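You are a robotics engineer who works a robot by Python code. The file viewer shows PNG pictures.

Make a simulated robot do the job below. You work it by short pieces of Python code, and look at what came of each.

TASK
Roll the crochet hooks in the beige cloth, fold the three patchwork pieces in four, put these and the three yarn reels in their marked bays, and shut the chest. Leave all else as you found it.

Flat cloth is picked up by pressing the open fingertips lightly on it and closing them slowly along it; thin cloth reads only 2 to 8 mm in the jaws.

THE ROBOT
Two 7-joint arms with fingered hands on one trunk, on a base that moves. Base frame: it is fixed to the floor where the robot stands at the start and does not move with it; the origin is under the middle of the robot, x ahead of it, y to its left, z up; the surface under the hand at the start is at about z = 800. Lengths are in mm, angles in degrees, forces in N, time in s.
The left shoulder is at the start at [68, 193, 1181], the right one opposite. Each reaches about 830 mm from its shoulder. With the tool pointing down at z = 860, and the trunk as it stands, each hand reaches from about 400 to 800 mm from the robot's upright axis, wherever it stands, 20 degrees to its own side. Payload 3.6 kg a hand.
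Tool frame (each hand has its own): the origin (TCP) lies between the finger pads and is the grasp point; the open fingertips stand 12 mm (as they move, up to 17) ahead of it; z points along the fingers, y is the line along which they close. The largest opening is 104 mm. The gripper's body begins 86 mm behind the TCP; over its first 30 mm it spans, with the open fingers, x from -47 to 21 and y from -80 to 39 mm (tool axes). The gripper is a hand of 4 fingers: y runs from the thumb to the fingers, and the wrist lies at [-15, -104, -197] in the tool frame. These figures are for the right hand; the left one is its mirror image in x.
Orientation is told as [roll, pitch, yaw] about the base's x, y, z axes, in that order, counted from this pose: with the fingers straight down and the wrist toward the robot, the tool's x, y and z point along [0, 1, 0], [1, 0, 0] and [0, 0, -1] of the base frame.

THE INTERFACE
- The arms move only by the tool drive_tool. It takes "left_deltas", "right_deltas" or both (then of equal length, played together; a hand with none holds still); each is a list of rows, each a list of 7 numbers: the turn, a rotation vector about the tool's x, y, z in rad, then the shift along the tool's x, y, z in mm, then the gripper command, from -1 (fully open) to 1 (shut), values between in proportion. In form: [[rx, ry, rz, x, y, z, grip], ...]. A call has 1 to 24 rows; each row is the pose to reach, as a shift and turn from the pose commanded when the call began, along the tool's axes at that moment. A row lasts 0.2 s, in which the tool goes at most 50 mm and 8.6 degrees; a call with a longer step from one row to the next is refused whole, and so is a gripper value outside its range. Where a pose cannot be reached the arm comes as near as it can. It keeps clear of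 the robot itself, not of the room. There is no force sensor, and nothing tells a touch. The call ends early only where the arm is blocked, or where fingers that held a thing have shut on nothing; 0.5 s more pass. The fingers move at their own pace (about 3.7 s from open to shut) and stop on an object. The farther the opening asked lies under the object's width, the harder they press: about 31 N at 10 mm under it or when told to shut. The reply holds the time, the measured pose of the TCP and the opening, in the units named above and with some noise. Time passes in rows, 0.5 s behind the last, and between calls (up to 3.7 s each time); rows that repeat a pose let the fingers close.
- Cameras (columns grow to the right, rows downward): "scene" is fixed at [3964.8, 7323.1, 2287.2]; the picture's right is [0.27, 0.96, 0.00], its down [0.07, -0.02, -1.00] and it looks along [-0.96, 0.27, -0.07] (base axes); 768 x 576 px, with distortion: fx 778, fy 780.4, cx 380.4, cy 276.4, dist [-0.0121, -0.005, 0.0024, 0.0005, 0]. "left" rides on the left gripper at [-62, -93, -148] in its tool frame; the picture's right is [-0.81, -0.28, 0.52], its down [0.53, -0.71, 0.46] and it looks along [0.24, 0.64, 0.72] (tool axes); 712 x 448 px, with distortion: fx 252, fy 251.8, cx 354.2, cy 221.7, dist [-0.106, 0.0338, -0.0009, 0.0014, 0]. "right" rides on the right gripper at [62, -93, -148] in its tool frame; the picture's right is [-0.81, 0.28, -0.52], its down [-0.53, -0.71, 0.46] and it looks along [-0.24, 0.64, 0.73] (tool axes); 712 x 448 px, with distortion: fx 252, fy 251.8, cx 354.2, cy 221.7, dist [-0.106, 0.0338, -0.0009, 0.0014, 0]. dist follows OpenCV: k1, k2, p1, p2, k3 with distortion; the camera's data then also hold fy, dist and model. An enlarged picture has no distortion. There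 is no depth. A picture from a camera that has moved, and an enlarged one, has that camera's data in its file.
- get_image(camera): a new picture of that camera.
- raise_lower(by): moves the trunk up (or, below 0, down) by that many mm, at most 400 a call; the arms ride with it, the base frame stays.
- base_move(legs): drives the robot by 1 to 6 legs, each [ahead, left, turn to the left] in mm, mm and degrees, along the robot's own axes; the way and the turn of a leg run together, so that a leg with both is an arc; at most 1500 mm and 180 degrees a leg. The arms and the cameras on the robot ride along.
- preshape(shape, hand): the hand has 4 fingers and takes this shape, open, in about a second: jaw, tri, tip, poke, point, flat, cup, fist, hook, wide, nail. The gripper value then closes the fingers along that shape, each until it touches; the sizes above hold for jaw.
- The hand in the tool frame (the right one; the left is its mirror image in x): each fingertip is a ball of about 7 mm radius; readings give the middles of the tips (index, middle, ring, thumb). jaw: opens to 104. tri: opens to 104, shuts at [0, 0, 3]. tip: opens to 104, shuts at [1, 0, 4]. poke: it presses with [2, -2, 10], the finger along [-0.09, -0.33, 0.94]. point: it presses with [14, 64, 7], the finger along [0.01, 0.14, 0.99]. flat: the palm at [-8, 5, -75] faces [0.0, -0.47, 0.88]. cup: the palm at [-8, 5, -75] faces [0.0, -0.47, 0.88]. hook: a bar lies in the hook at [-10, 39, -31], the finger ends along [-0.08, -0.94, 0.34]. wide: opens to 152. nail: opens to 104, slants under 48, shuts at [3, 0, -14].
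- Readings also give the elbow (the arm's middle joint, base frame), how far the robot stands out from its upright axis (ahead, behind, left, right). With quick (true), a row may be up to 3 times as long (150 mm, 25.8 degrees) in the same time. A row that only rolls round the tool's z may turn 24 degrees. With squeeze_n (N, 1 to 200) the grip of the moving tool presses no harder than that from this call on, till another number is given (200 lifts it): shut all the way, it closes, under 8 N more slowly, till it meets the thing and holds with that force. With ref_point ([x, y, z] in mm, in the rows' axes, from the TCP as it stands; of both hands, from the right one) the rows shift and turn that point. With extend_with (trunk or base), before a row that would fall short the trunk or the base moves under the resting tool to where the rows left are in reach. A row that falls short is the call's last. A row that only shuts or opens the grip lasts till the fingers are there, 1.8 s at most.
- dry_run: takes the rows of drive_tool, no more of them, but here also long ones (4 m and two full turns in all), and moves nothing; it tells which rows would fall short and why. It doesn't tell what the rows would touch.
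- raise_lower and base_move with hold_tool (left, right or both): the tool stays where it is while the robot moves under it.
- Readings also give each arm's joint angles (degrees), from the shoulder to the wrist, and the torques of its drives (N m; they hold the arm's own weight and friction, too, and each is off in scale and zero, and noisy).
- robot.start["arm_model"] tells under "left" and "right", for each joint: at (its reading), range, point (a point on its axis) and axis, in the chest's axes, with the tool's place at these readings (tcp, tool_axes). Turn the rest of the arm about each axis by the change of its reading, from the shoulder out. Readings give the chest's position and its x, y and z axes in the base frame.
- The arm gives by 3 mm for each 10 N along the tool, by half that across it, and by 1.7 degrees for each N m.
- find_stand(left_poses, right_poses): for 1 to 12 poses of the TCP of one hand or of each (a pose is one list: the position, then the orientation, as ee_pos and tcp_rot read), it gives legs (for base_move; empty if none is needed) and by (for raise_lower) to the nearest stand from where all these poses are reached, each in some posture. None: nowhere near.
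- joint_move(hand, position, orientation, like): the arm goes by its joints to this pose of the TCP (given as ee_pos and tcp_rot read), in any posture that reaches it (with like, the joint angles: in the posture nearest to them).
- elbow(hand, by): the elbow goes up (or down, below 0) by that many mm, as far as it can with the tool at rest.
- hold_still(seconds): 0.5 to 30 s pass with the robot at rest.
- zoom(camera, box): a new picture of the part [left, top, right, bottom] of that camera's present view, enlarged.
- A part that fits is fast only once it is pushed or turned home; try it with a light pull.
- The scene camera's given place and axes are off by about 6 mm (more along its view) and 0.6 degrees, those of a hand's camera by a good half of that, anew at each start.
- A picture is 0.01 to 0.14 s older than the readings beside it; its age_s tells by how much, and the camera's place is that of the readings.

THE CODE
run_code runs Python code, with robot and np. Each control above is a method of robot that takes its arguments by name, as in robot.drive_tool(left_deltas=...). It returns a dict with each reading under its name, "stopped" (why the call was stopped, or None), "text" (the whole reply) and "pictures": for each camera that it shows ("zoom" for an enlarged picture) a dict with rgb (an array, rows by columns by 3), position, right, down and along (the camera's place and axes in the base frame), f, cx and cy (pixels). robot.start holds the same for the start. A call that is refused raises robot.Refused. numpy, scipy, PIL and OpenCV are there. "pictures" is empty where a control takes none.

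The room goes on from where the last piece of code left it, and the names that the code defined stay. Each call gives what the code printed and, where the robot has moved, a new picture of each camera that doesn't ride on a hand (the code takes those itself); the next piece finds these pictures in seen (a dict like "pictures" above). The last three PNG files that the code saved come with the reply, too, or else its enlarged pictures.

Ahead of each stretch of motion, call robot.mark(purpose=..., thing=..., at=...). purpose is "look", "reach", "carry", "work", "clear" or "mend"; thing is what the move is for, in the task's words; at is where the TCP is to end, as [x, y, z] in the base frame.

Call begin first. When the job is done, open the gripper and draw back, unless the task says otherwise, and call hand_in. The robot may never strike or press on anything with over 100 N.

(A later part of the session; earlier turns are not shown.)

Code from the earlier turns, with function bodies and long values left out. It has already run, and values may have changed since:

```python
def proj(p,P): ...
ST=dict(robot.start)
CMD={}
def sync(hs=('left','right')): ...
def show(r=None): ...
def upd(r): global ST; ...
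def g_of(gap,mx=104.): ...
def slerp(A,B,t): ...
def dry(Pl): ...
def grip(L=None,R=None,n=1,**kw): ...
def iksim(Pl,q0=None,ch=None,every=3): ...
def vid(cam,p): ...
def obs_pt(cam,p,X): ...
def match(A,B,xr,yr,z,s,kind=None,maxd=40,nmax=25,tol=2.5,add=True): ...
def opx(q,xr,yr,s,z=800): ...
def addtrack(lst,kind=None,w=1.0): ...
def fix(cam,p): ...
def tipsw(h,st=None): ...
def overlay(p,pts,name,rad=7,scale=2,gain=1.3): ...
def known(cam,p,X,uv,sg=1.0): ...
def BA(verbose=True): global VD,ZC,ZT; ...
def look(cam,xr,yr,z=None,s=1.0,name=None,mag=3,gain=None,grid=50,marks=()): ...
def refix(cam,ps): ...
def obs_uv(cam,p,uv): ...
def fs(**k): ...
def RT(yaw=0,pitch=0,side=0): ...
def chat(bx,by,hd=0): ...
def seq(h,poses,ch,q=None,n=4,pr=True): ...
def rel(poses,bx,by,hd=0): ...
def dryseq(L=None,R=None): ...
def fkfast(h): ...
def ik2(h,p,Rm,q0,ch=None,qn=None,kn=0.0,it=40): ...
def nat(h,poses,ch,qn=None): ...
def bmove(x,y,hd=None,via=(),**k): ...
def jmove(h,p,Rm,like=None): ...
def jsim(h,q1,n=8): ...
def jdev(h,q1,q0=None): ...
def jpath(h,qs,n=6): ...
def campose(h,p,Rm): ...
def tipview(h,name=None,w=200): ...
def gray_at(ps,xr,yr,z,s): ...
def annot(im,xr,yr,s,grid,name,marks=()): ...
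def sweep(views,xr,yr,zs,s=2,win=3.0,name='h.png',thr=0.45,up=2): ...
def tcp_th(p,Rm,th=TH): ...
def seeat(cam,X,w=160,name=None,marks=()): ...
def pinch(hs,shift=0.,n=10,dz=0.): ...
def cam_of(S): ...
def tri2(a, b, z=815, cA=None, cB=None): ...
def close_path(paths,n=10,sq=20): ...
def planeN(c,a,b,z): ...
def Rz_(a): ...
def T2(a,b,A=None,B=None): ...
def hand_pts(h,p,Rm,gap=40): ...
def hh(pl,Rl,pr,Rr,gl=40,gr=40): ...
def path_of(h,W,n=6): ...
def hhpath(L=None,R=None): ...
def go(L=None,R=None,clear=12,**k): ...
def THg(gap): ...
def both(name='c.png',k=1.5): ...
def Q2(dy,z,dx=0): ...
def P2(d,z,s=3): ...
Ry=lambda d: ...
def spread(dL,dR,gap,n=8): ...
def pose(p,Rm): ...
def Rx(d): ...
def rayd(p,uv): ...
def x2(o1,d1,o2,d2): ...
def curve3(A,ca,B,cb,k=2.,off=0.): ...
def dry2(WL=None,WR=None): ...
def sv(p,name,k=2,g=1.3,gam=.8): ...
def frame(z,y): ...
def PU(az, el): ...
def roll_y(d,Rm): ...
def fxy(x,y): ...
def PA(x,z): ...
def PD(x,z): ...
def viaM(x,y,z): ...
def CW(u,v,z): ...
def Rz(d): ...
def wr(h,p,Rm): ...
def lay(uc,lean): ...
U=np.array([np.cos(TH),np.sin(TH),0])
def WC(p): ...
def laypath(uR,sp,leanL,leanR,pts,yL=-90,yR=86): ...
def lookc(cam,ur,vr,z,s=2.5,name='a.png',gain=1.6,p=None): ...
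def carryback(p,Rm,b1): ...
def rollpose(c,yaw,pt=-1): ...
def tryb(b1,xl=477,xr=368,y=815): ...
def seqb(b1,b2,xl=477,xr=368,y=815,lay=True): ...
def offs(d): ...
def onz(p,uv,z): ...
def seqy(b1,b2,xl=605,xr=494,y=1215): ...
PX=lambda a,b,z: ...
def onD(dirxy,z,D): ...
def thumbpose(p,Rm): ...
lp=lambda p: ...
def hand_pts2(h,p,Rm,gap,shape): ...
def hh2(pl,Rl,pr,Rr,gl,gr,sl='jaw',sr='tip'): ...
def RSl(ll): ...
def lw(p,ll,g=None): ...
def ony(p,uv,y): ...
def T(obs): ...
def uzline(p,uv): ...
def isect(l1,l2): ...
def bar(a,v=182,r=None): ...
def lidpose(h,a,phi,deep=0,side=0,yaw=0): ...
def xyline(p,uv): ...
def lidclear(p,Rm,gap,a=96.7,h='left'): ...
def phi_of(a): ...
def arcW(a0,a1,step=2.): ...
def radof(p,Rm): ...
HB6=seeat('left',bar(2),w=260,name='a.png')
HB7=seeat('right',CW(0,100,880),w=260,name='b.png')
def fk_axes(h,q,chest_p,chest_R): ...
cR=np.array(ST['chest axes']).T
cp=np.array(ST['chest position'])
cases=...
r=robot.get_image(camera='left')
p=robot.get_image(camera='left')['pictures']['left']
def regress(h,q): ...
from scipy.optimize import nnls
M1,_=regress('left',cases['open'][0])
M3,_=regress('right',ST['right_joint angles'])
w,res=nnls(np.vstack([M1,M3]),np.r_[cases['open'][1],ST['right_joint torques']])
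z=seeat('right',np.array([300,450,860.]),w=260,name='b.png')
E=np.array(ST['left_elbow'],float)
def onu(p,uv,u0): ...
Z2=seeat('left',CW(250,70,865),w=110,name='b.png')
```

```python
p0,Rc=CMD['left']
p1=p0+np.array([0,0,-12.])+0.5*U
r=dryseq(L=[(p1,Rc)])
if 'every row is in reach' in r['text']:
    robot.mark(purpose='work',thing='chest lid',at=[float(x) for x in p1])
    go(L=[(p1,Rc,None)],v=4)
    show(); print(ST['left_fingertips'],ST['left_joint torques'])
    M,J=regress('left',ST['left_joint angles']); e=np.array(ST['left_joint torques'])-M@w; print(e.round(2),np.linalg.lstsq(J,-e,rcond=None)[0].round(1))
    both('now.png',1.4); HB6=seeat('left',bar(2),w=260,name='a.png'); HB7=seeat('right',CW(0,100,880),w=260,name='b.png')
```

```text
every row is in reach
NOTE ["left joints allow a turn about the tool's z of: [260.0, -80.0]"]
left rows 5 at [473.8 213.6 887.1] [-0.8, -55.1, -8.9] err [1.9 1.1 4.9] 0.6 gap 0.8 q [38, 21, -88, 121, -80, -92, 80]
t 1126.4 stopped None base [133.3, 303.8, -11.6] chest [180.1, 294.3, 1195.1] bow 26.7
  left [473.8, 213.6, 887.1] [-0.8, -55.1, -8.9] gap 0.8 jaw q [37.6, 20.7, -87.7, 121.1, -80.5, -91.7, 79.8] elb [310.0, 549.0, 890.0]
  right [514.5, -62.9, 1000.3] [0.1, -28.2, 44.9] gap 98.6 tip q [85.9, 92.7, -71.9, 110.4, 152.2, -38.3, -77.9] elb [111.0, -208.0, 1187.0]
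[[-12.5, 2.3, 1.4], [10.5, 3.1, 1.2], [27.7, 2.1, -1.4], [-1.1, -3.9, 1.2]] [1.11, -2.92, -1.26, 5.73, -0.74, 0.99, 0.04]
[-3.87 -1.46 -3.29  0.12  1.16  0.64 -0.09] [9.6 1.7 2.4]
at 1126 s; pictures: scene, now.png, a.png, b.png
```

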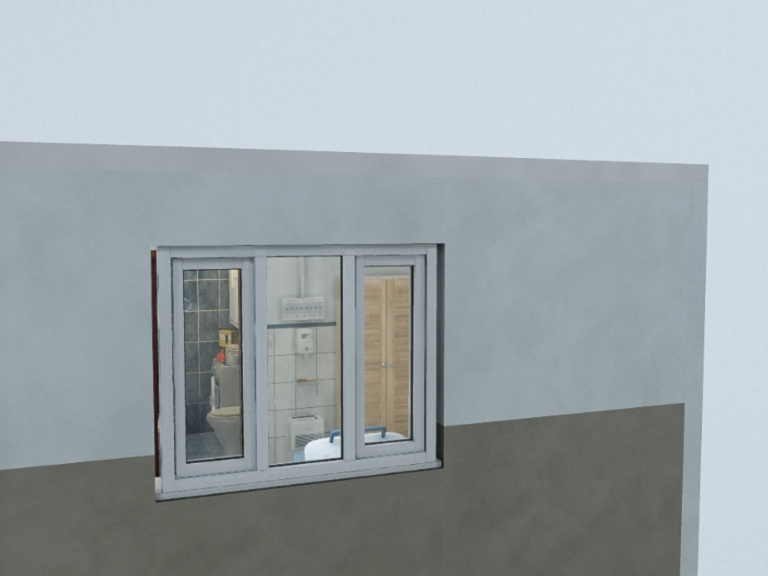

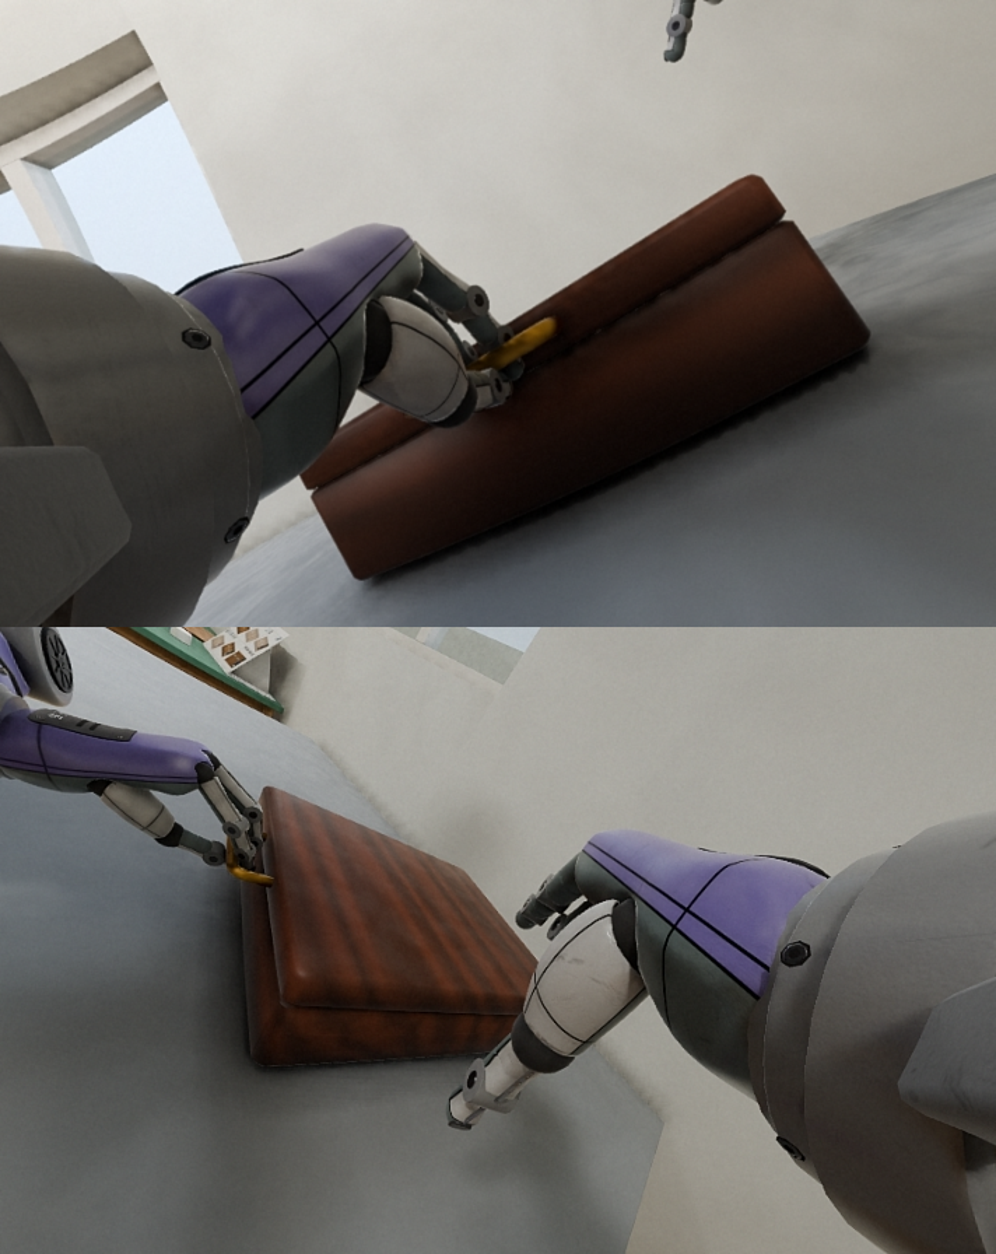

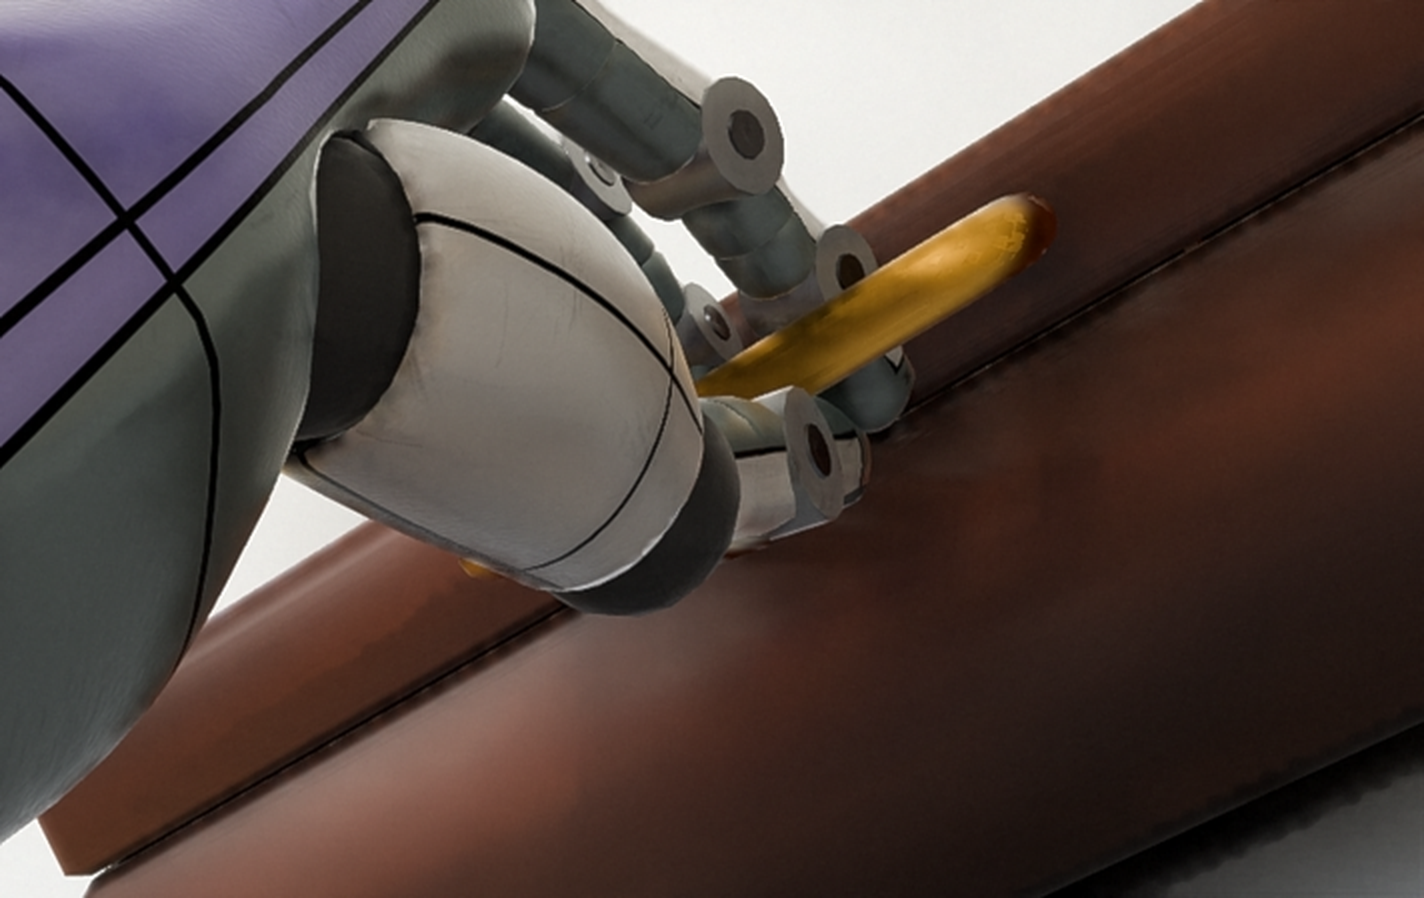

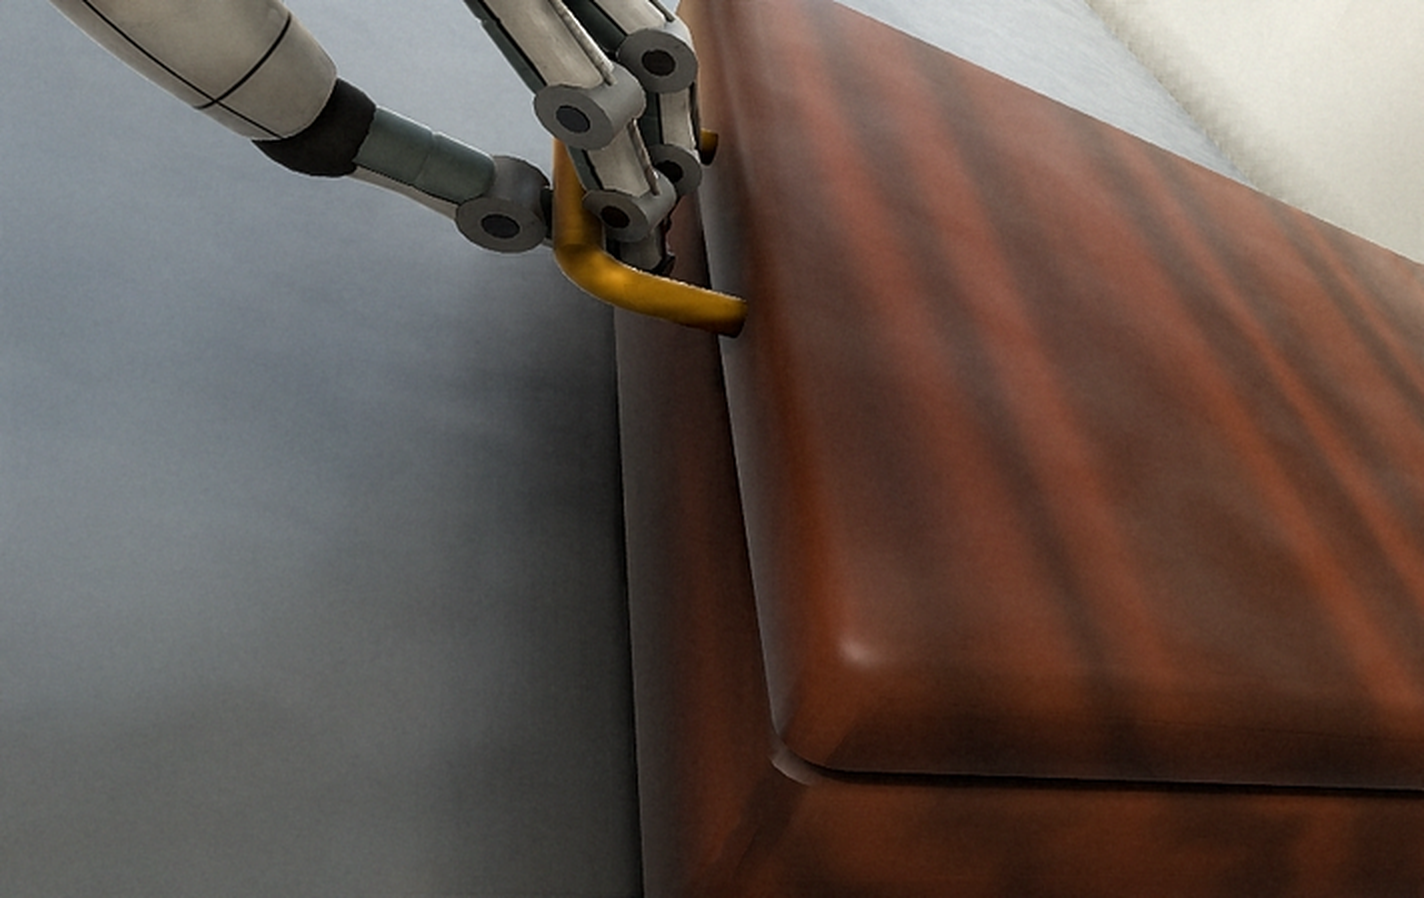

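```python
p0,Rc=CMD['left']
pa=p0-26*Rc[:,2]+np.array([0,0,2.])
Rend=Rz(-9.9)@RT(-25,-48)
pb=CW(-52,215,950); pc=CW(-50,300,1010)
PL=[(pa,Rc,None),(pb,slerp(Rc,Rend,.35),g_of(50)),(pc,Rend,-1.)]
r=dryseq(L=[x[:2] for x in PL]); Pl=go(L=PL,v=22,test=True)
print([(WC(x[0]).round(0).tolist(),round(x[2],2)) for x in Pl['left']])
```

```text
left hand would fall short: row 3 (row 3: joint 4 at its end (1 is at the shoulder); short by 105.0 mm and 17.0 degrees; the last pose is in reach with the trunk moved by 100.0 mm; with extend_with the robot looks for a place from which the rows are in reach)
hand clearance 241
rows 11
left hand would fall short: row 6, 7, 8, 9, 10, 11 (row 6: joint 4 at its end (1 is at the shoulder); short by 17.0 mm and 3.0 degrees; the last pose is in reach with the trunk moved by 100.0 mm; with extend_with the robot looks for a place from which the rows are in reach)
left fingertips at the last pose, as now bent (base frame): [[468.0, 328.0, 1010.0], [482.0, 346.0, 1011.0], [489.0, 362.0, 1012.0], [471.0, 340.0, 1007.0]]
[([-34.0, 174.0, 886.0], 1.0), ([-45.0, 177.0, 899.0], 1.0), ([-50.0, 186.0, 914.0], 0.72), ([-51.0, 199.0, 930.0], 0.41), ([-52.0, 213.0, 946.0], 0.11), ([-52.0, 228.0, 959.0], -0.12), ([-51.0, 245.0, 971.0], -0.33), ([-51.0, 262.0, 983.0], -0.54), ([-50.0, 279.0, 995.0], -0.75), ([-50.0, 295.0, 1006.0], -0.93), ([-50.0, 300.0, 1010.0], -1.0)]
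at 1126 s; pictures: scene
```

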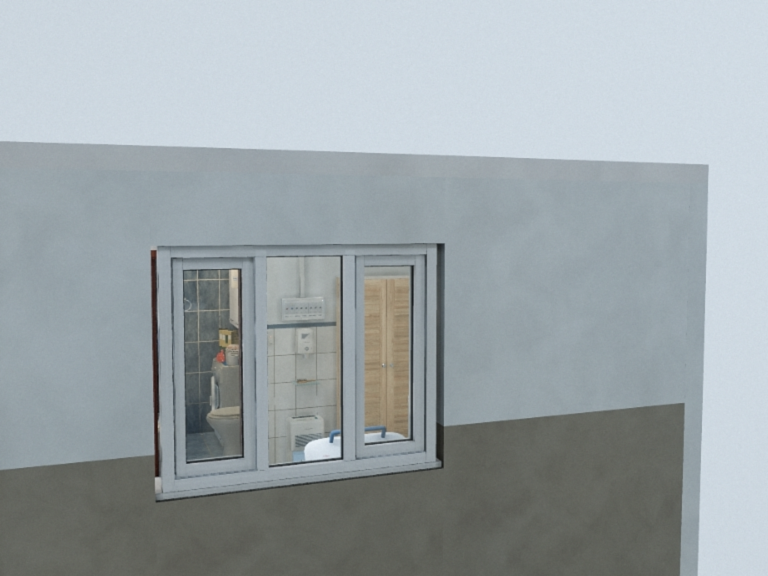

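```python
pb=pa+np.array([0,0,14.])-4*U
PL=[(pa,Rc,None),(pb,Rc,-1.)]
r=dryseq(L=[x[:2] for x in PL])
print(WC(pa),WC(pb))
if 'every row is in reach' in r['text']:
    robot.mark(purpose='clear',thing='chest lid handle',at=[float(x) for x in pb-170*U])
    grip(L=g_of(33))
    print(ST['left_fingertips'],ST['left_ee_pos'])
    if ST['left_finger_gap']>26:
        go(L=PL,v=14)
        show(); both('now.png',1.4); HB7=seeat('right',CW(0,100,880),w=260,name='b.png')
```

```text
every row is in reach
[-50.75529443 174.         899.13382307] [-54.75529443 174.         913.13382307]
NOTE ["left joints allow a turn about the tool's z of: [260.0, -80.0]"]
left rows 1 at [471.  211.8 882.6] [0.0, -54.8, -10.1] err [-0.9 -0.7  0.4] 0.3 gap 33.5 q [37, 21, -88, 120, -80, -91, 80]
[[-6.0, 22.1, 4.6], [11.0, 23.2, 2.5], [27.5, 23.8, 0.1], [-0.1, -24.3, 3.1]] [471.0, 211.8, 882.6]
NOTE ["left joints allow a turn about the tool's z of: [50.0, -60.0]"]
left rows 5 at [446.8 216.4 913.5] [0.0, -54.7, -10.0] err [-0.2 -0.4  0.4] 0.3 gap 77.5 q [36, 20, -90, 127, -84, -94, 73]
t 1129.9 stopped None base [133.3, 303.8, -11.6] chest [179.6, 294.0, 1194.6] bow 26.7
  left [446.8, 216.4, 913.5] [0.0, -54.7, -10.0] gap 77.5 jaw q [36.0, 19.7, -90.5, 126.9, -83.5, -94.1, 72.9] elb [299.0, 545.0, 886.0]
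  right [513.9, -63.1, 1000.5] [0.0, -28.2, 44.9] gap 98.6 tip q [86.0, 92.8, -71.8, 110.4, 152.1, -38.3, -77.8] elb [111.0, -208.0, 1187.0]
at 1133 s; pictures: scene, now.png, b.png
```

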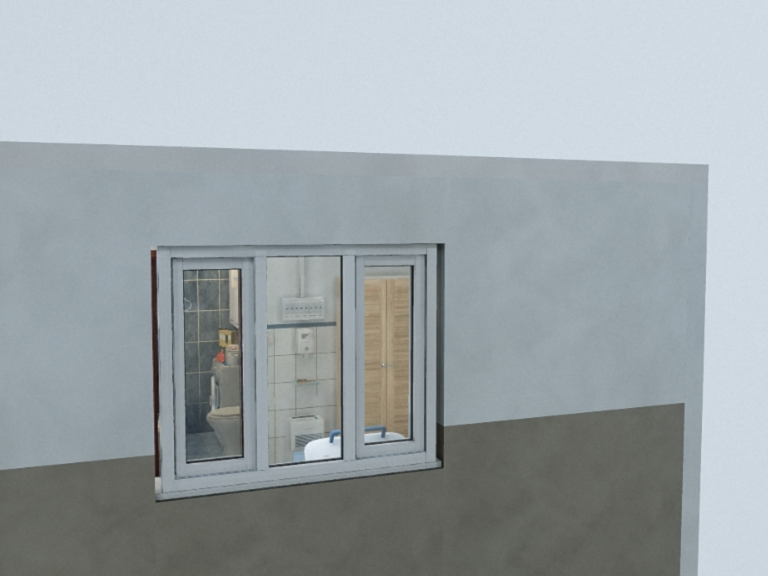

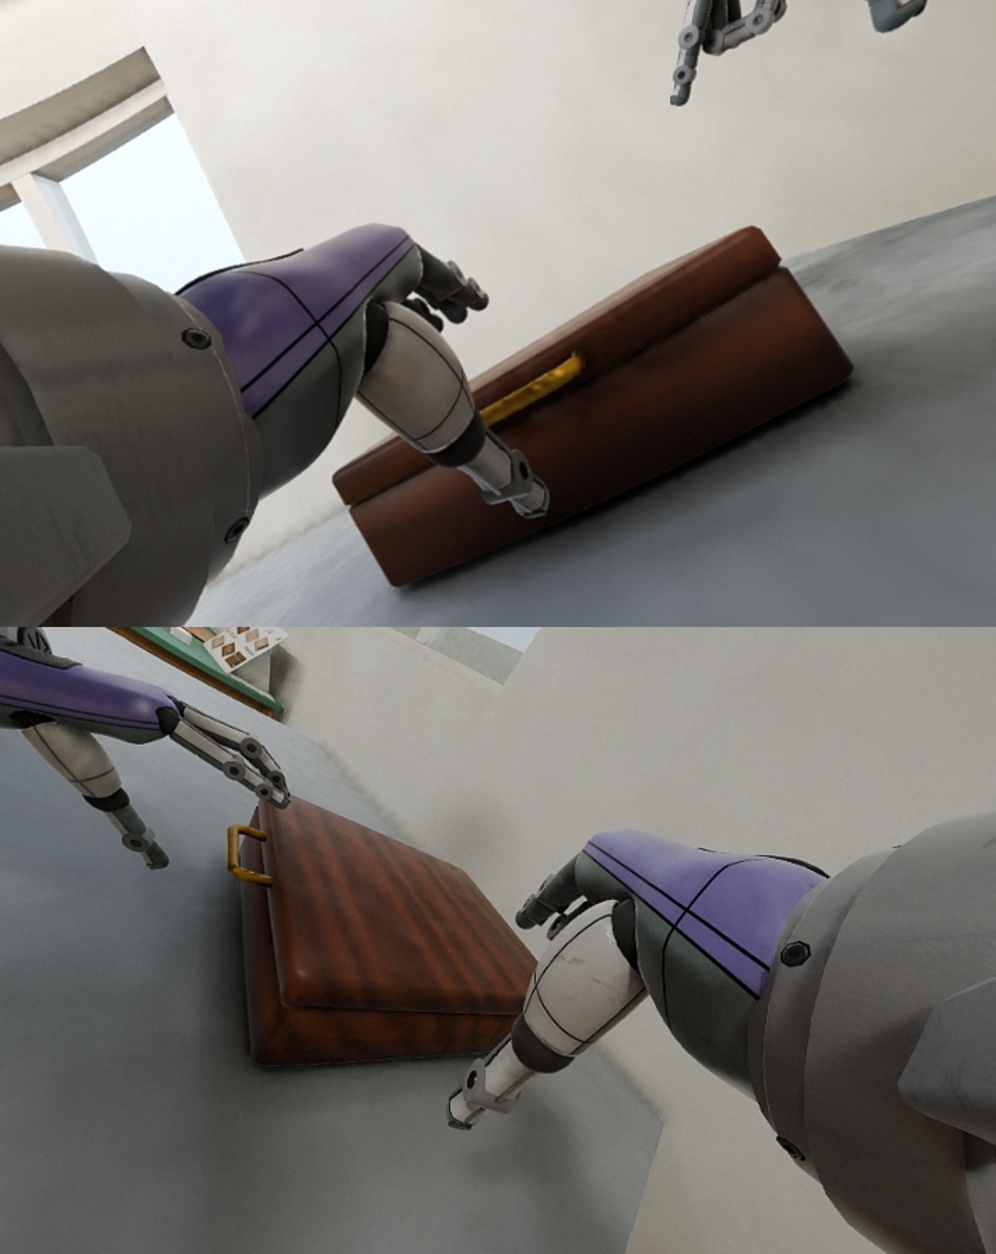

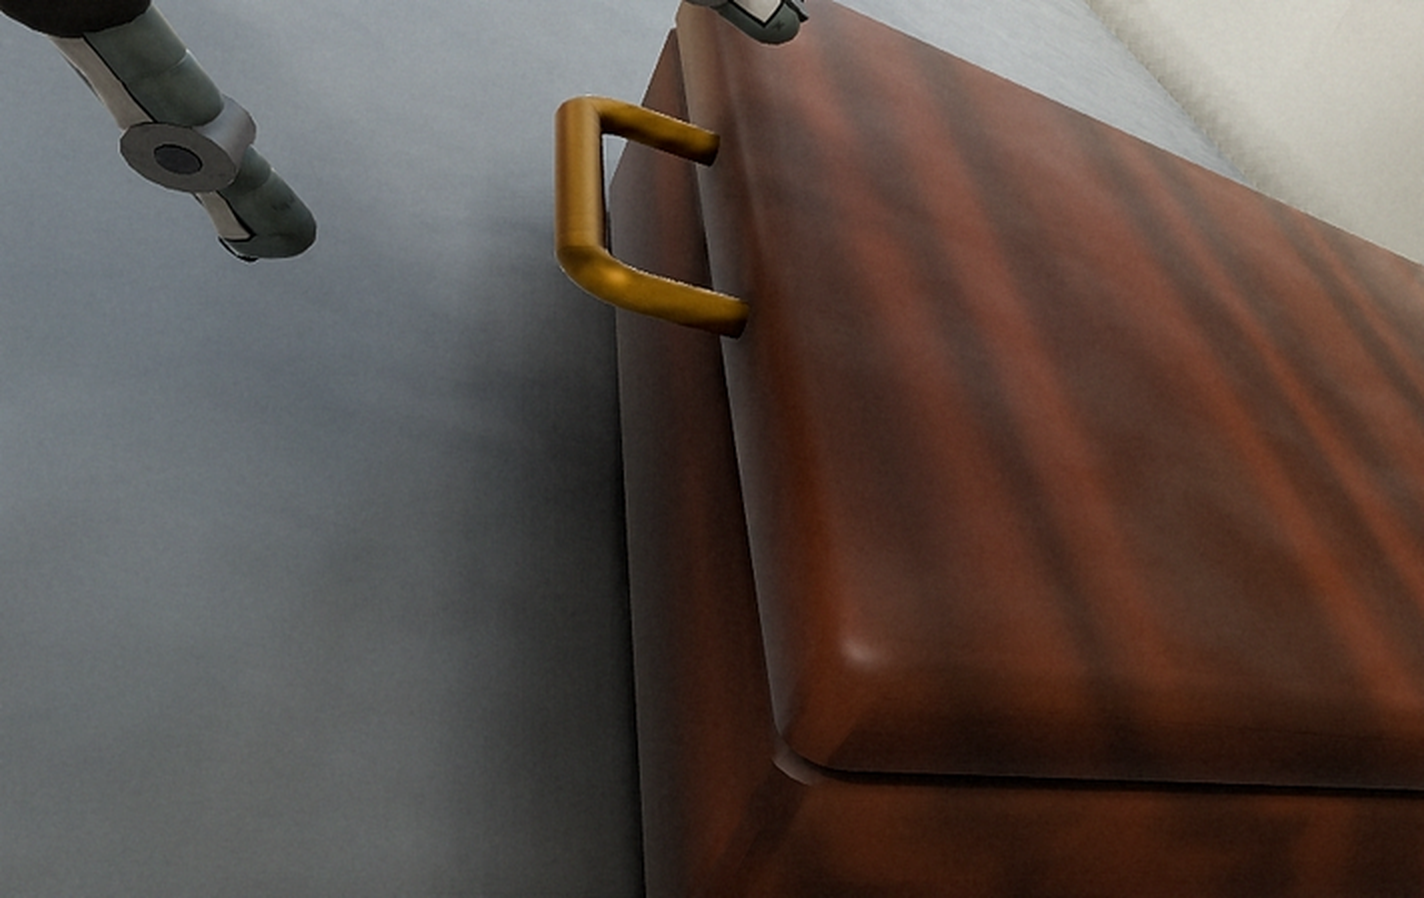

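```python
robot.mark(purpose='clear',thing='chest',at=[float(x) for x in CMD['left'][0]-130*U])
r=upd(robot.base_move(legs=[[-130.,0.,0.]])); sync(); show()
both('now.png',1.4); F1=seeat('left',CW(0,182,870),w=330,name='a.png'); F2=seeat('right',CW(100,100,880),w=300,name='b.png')
```

```text
t 1135.3 stopped None base [4.0, 329.4, -11.4] chest [51.1, 320.4, 1194.6] bow 26.7
  left [318.3, 242.7, 913.4] [0.0, -54.8, -10.0] gap 96.4 jaw q [36.0, 19.7, -90.4, 126.8, -83.5, -94.1, 73.0] elb [171.0, 572.0, 886.0]
  right [385.4, -36.7, 1000.3] [0.1, -28.2, 44.9] gap 98.6 tip q [86.0, 92.8, -71.8, 110.4, 152.1, -38.3, -77.8] elb [-18.0, -181.0, 1187.0]
at 1140 s; pictures: scene, now.png, a.png, b.png
```

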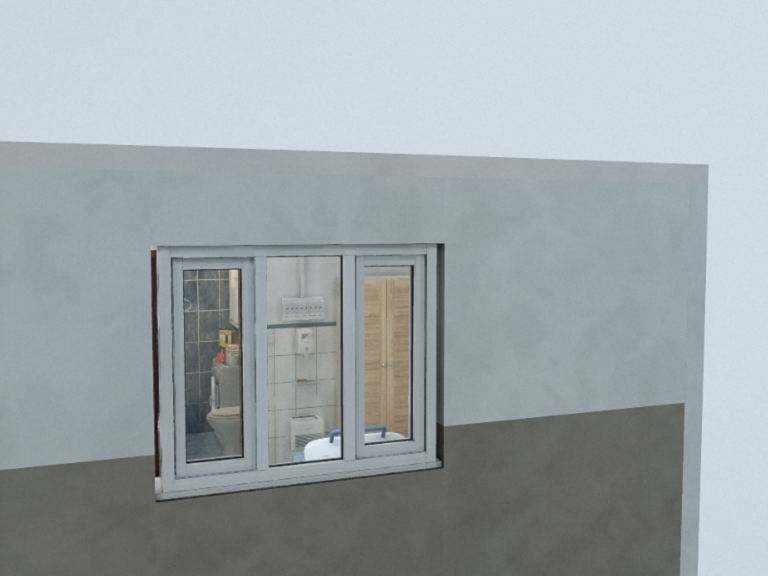

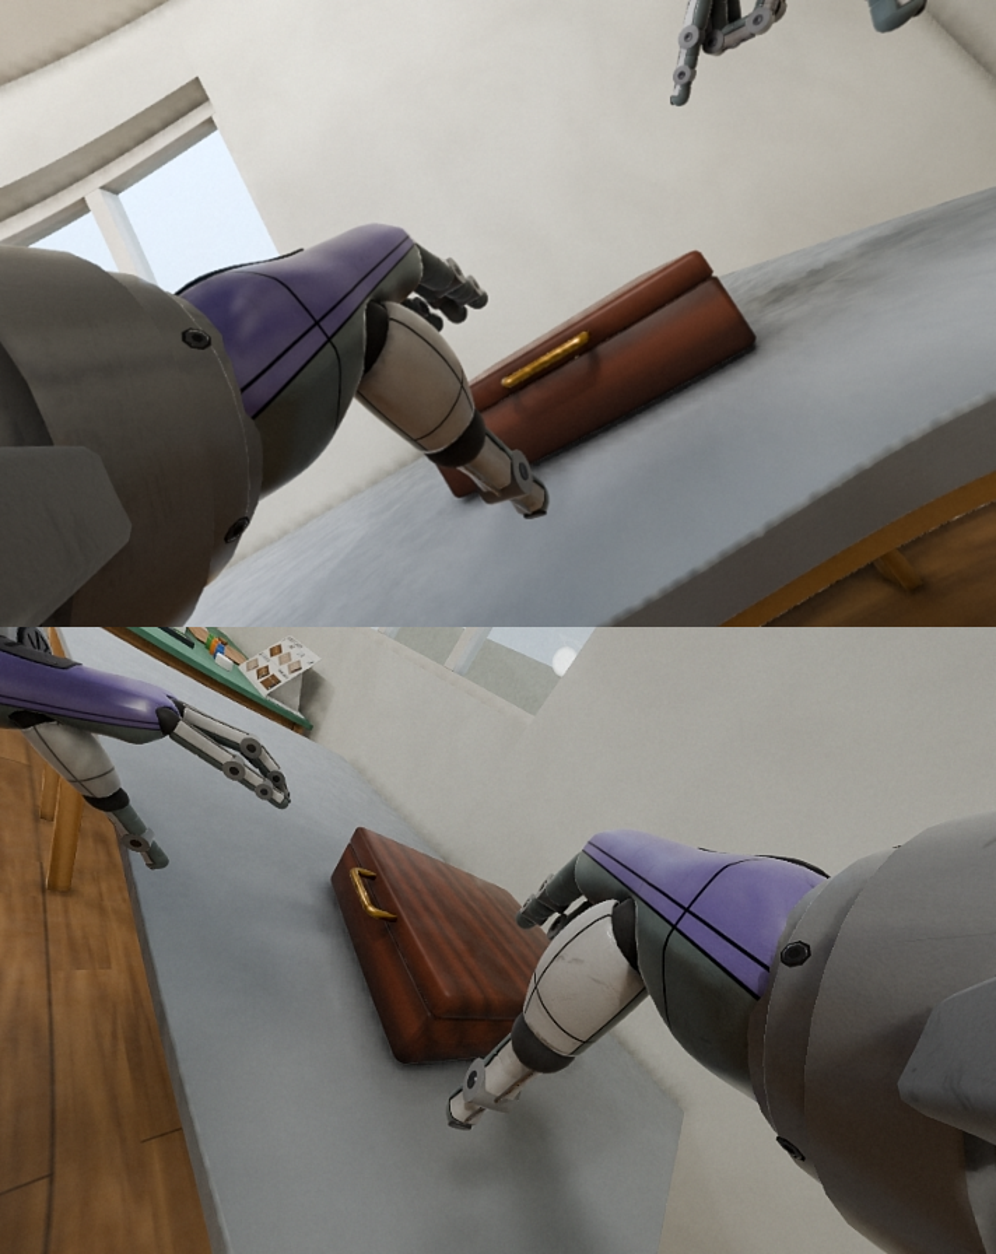

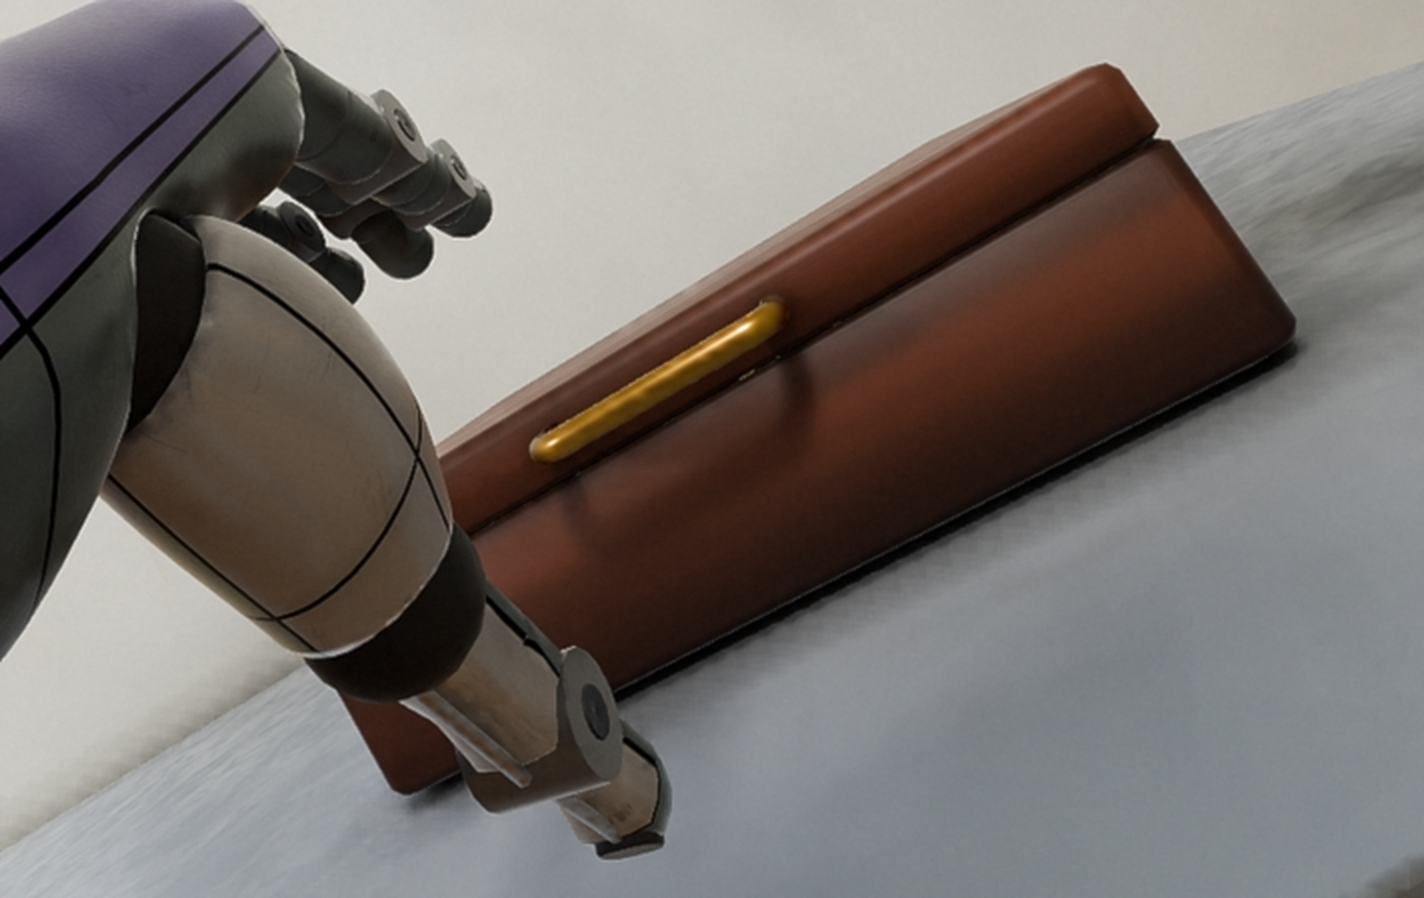

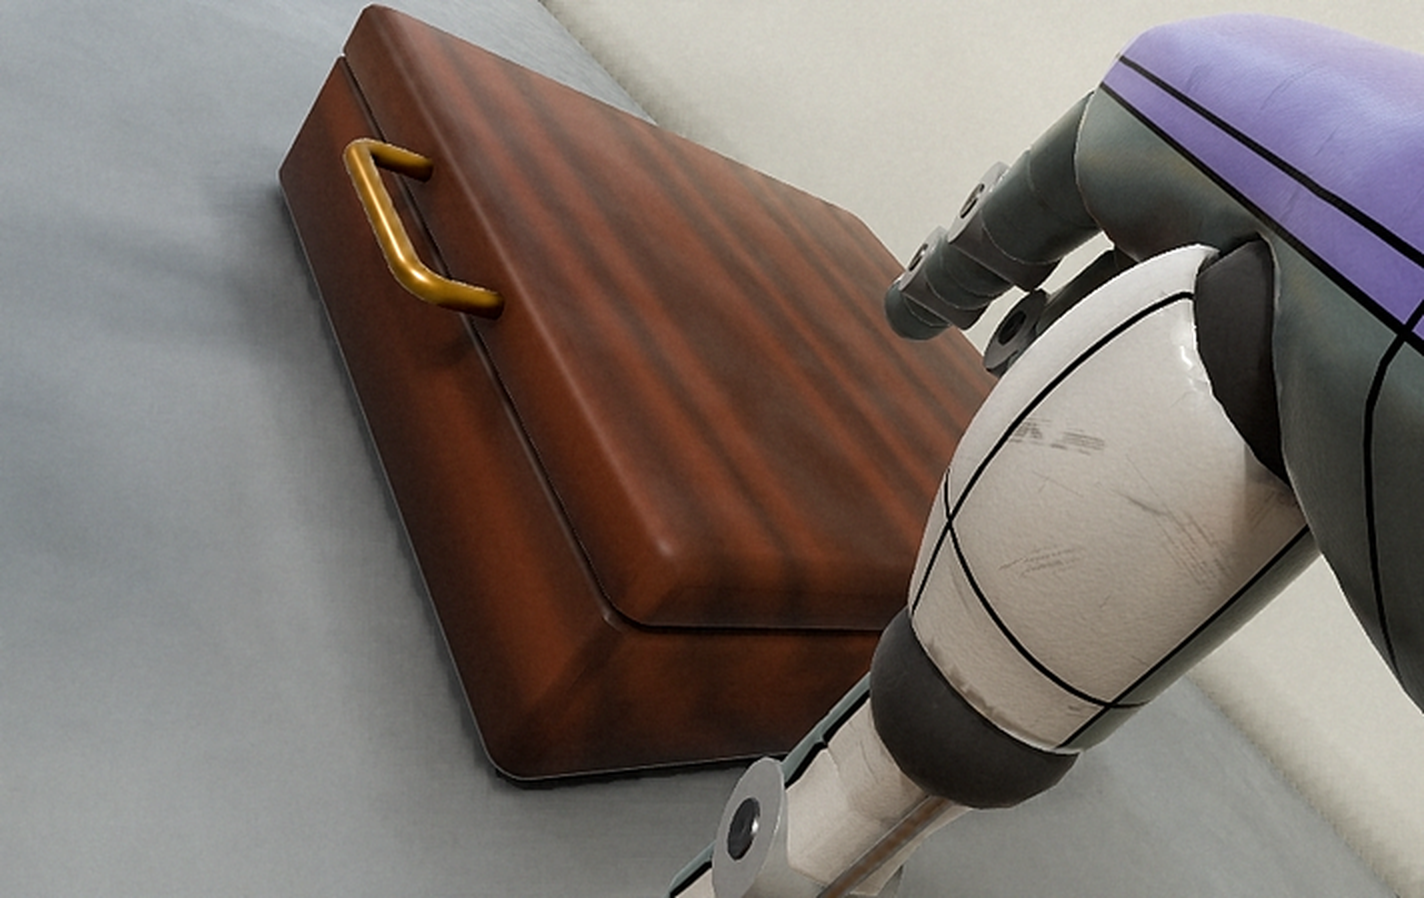

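Request:
hand_in()

```text
Handed in.
```

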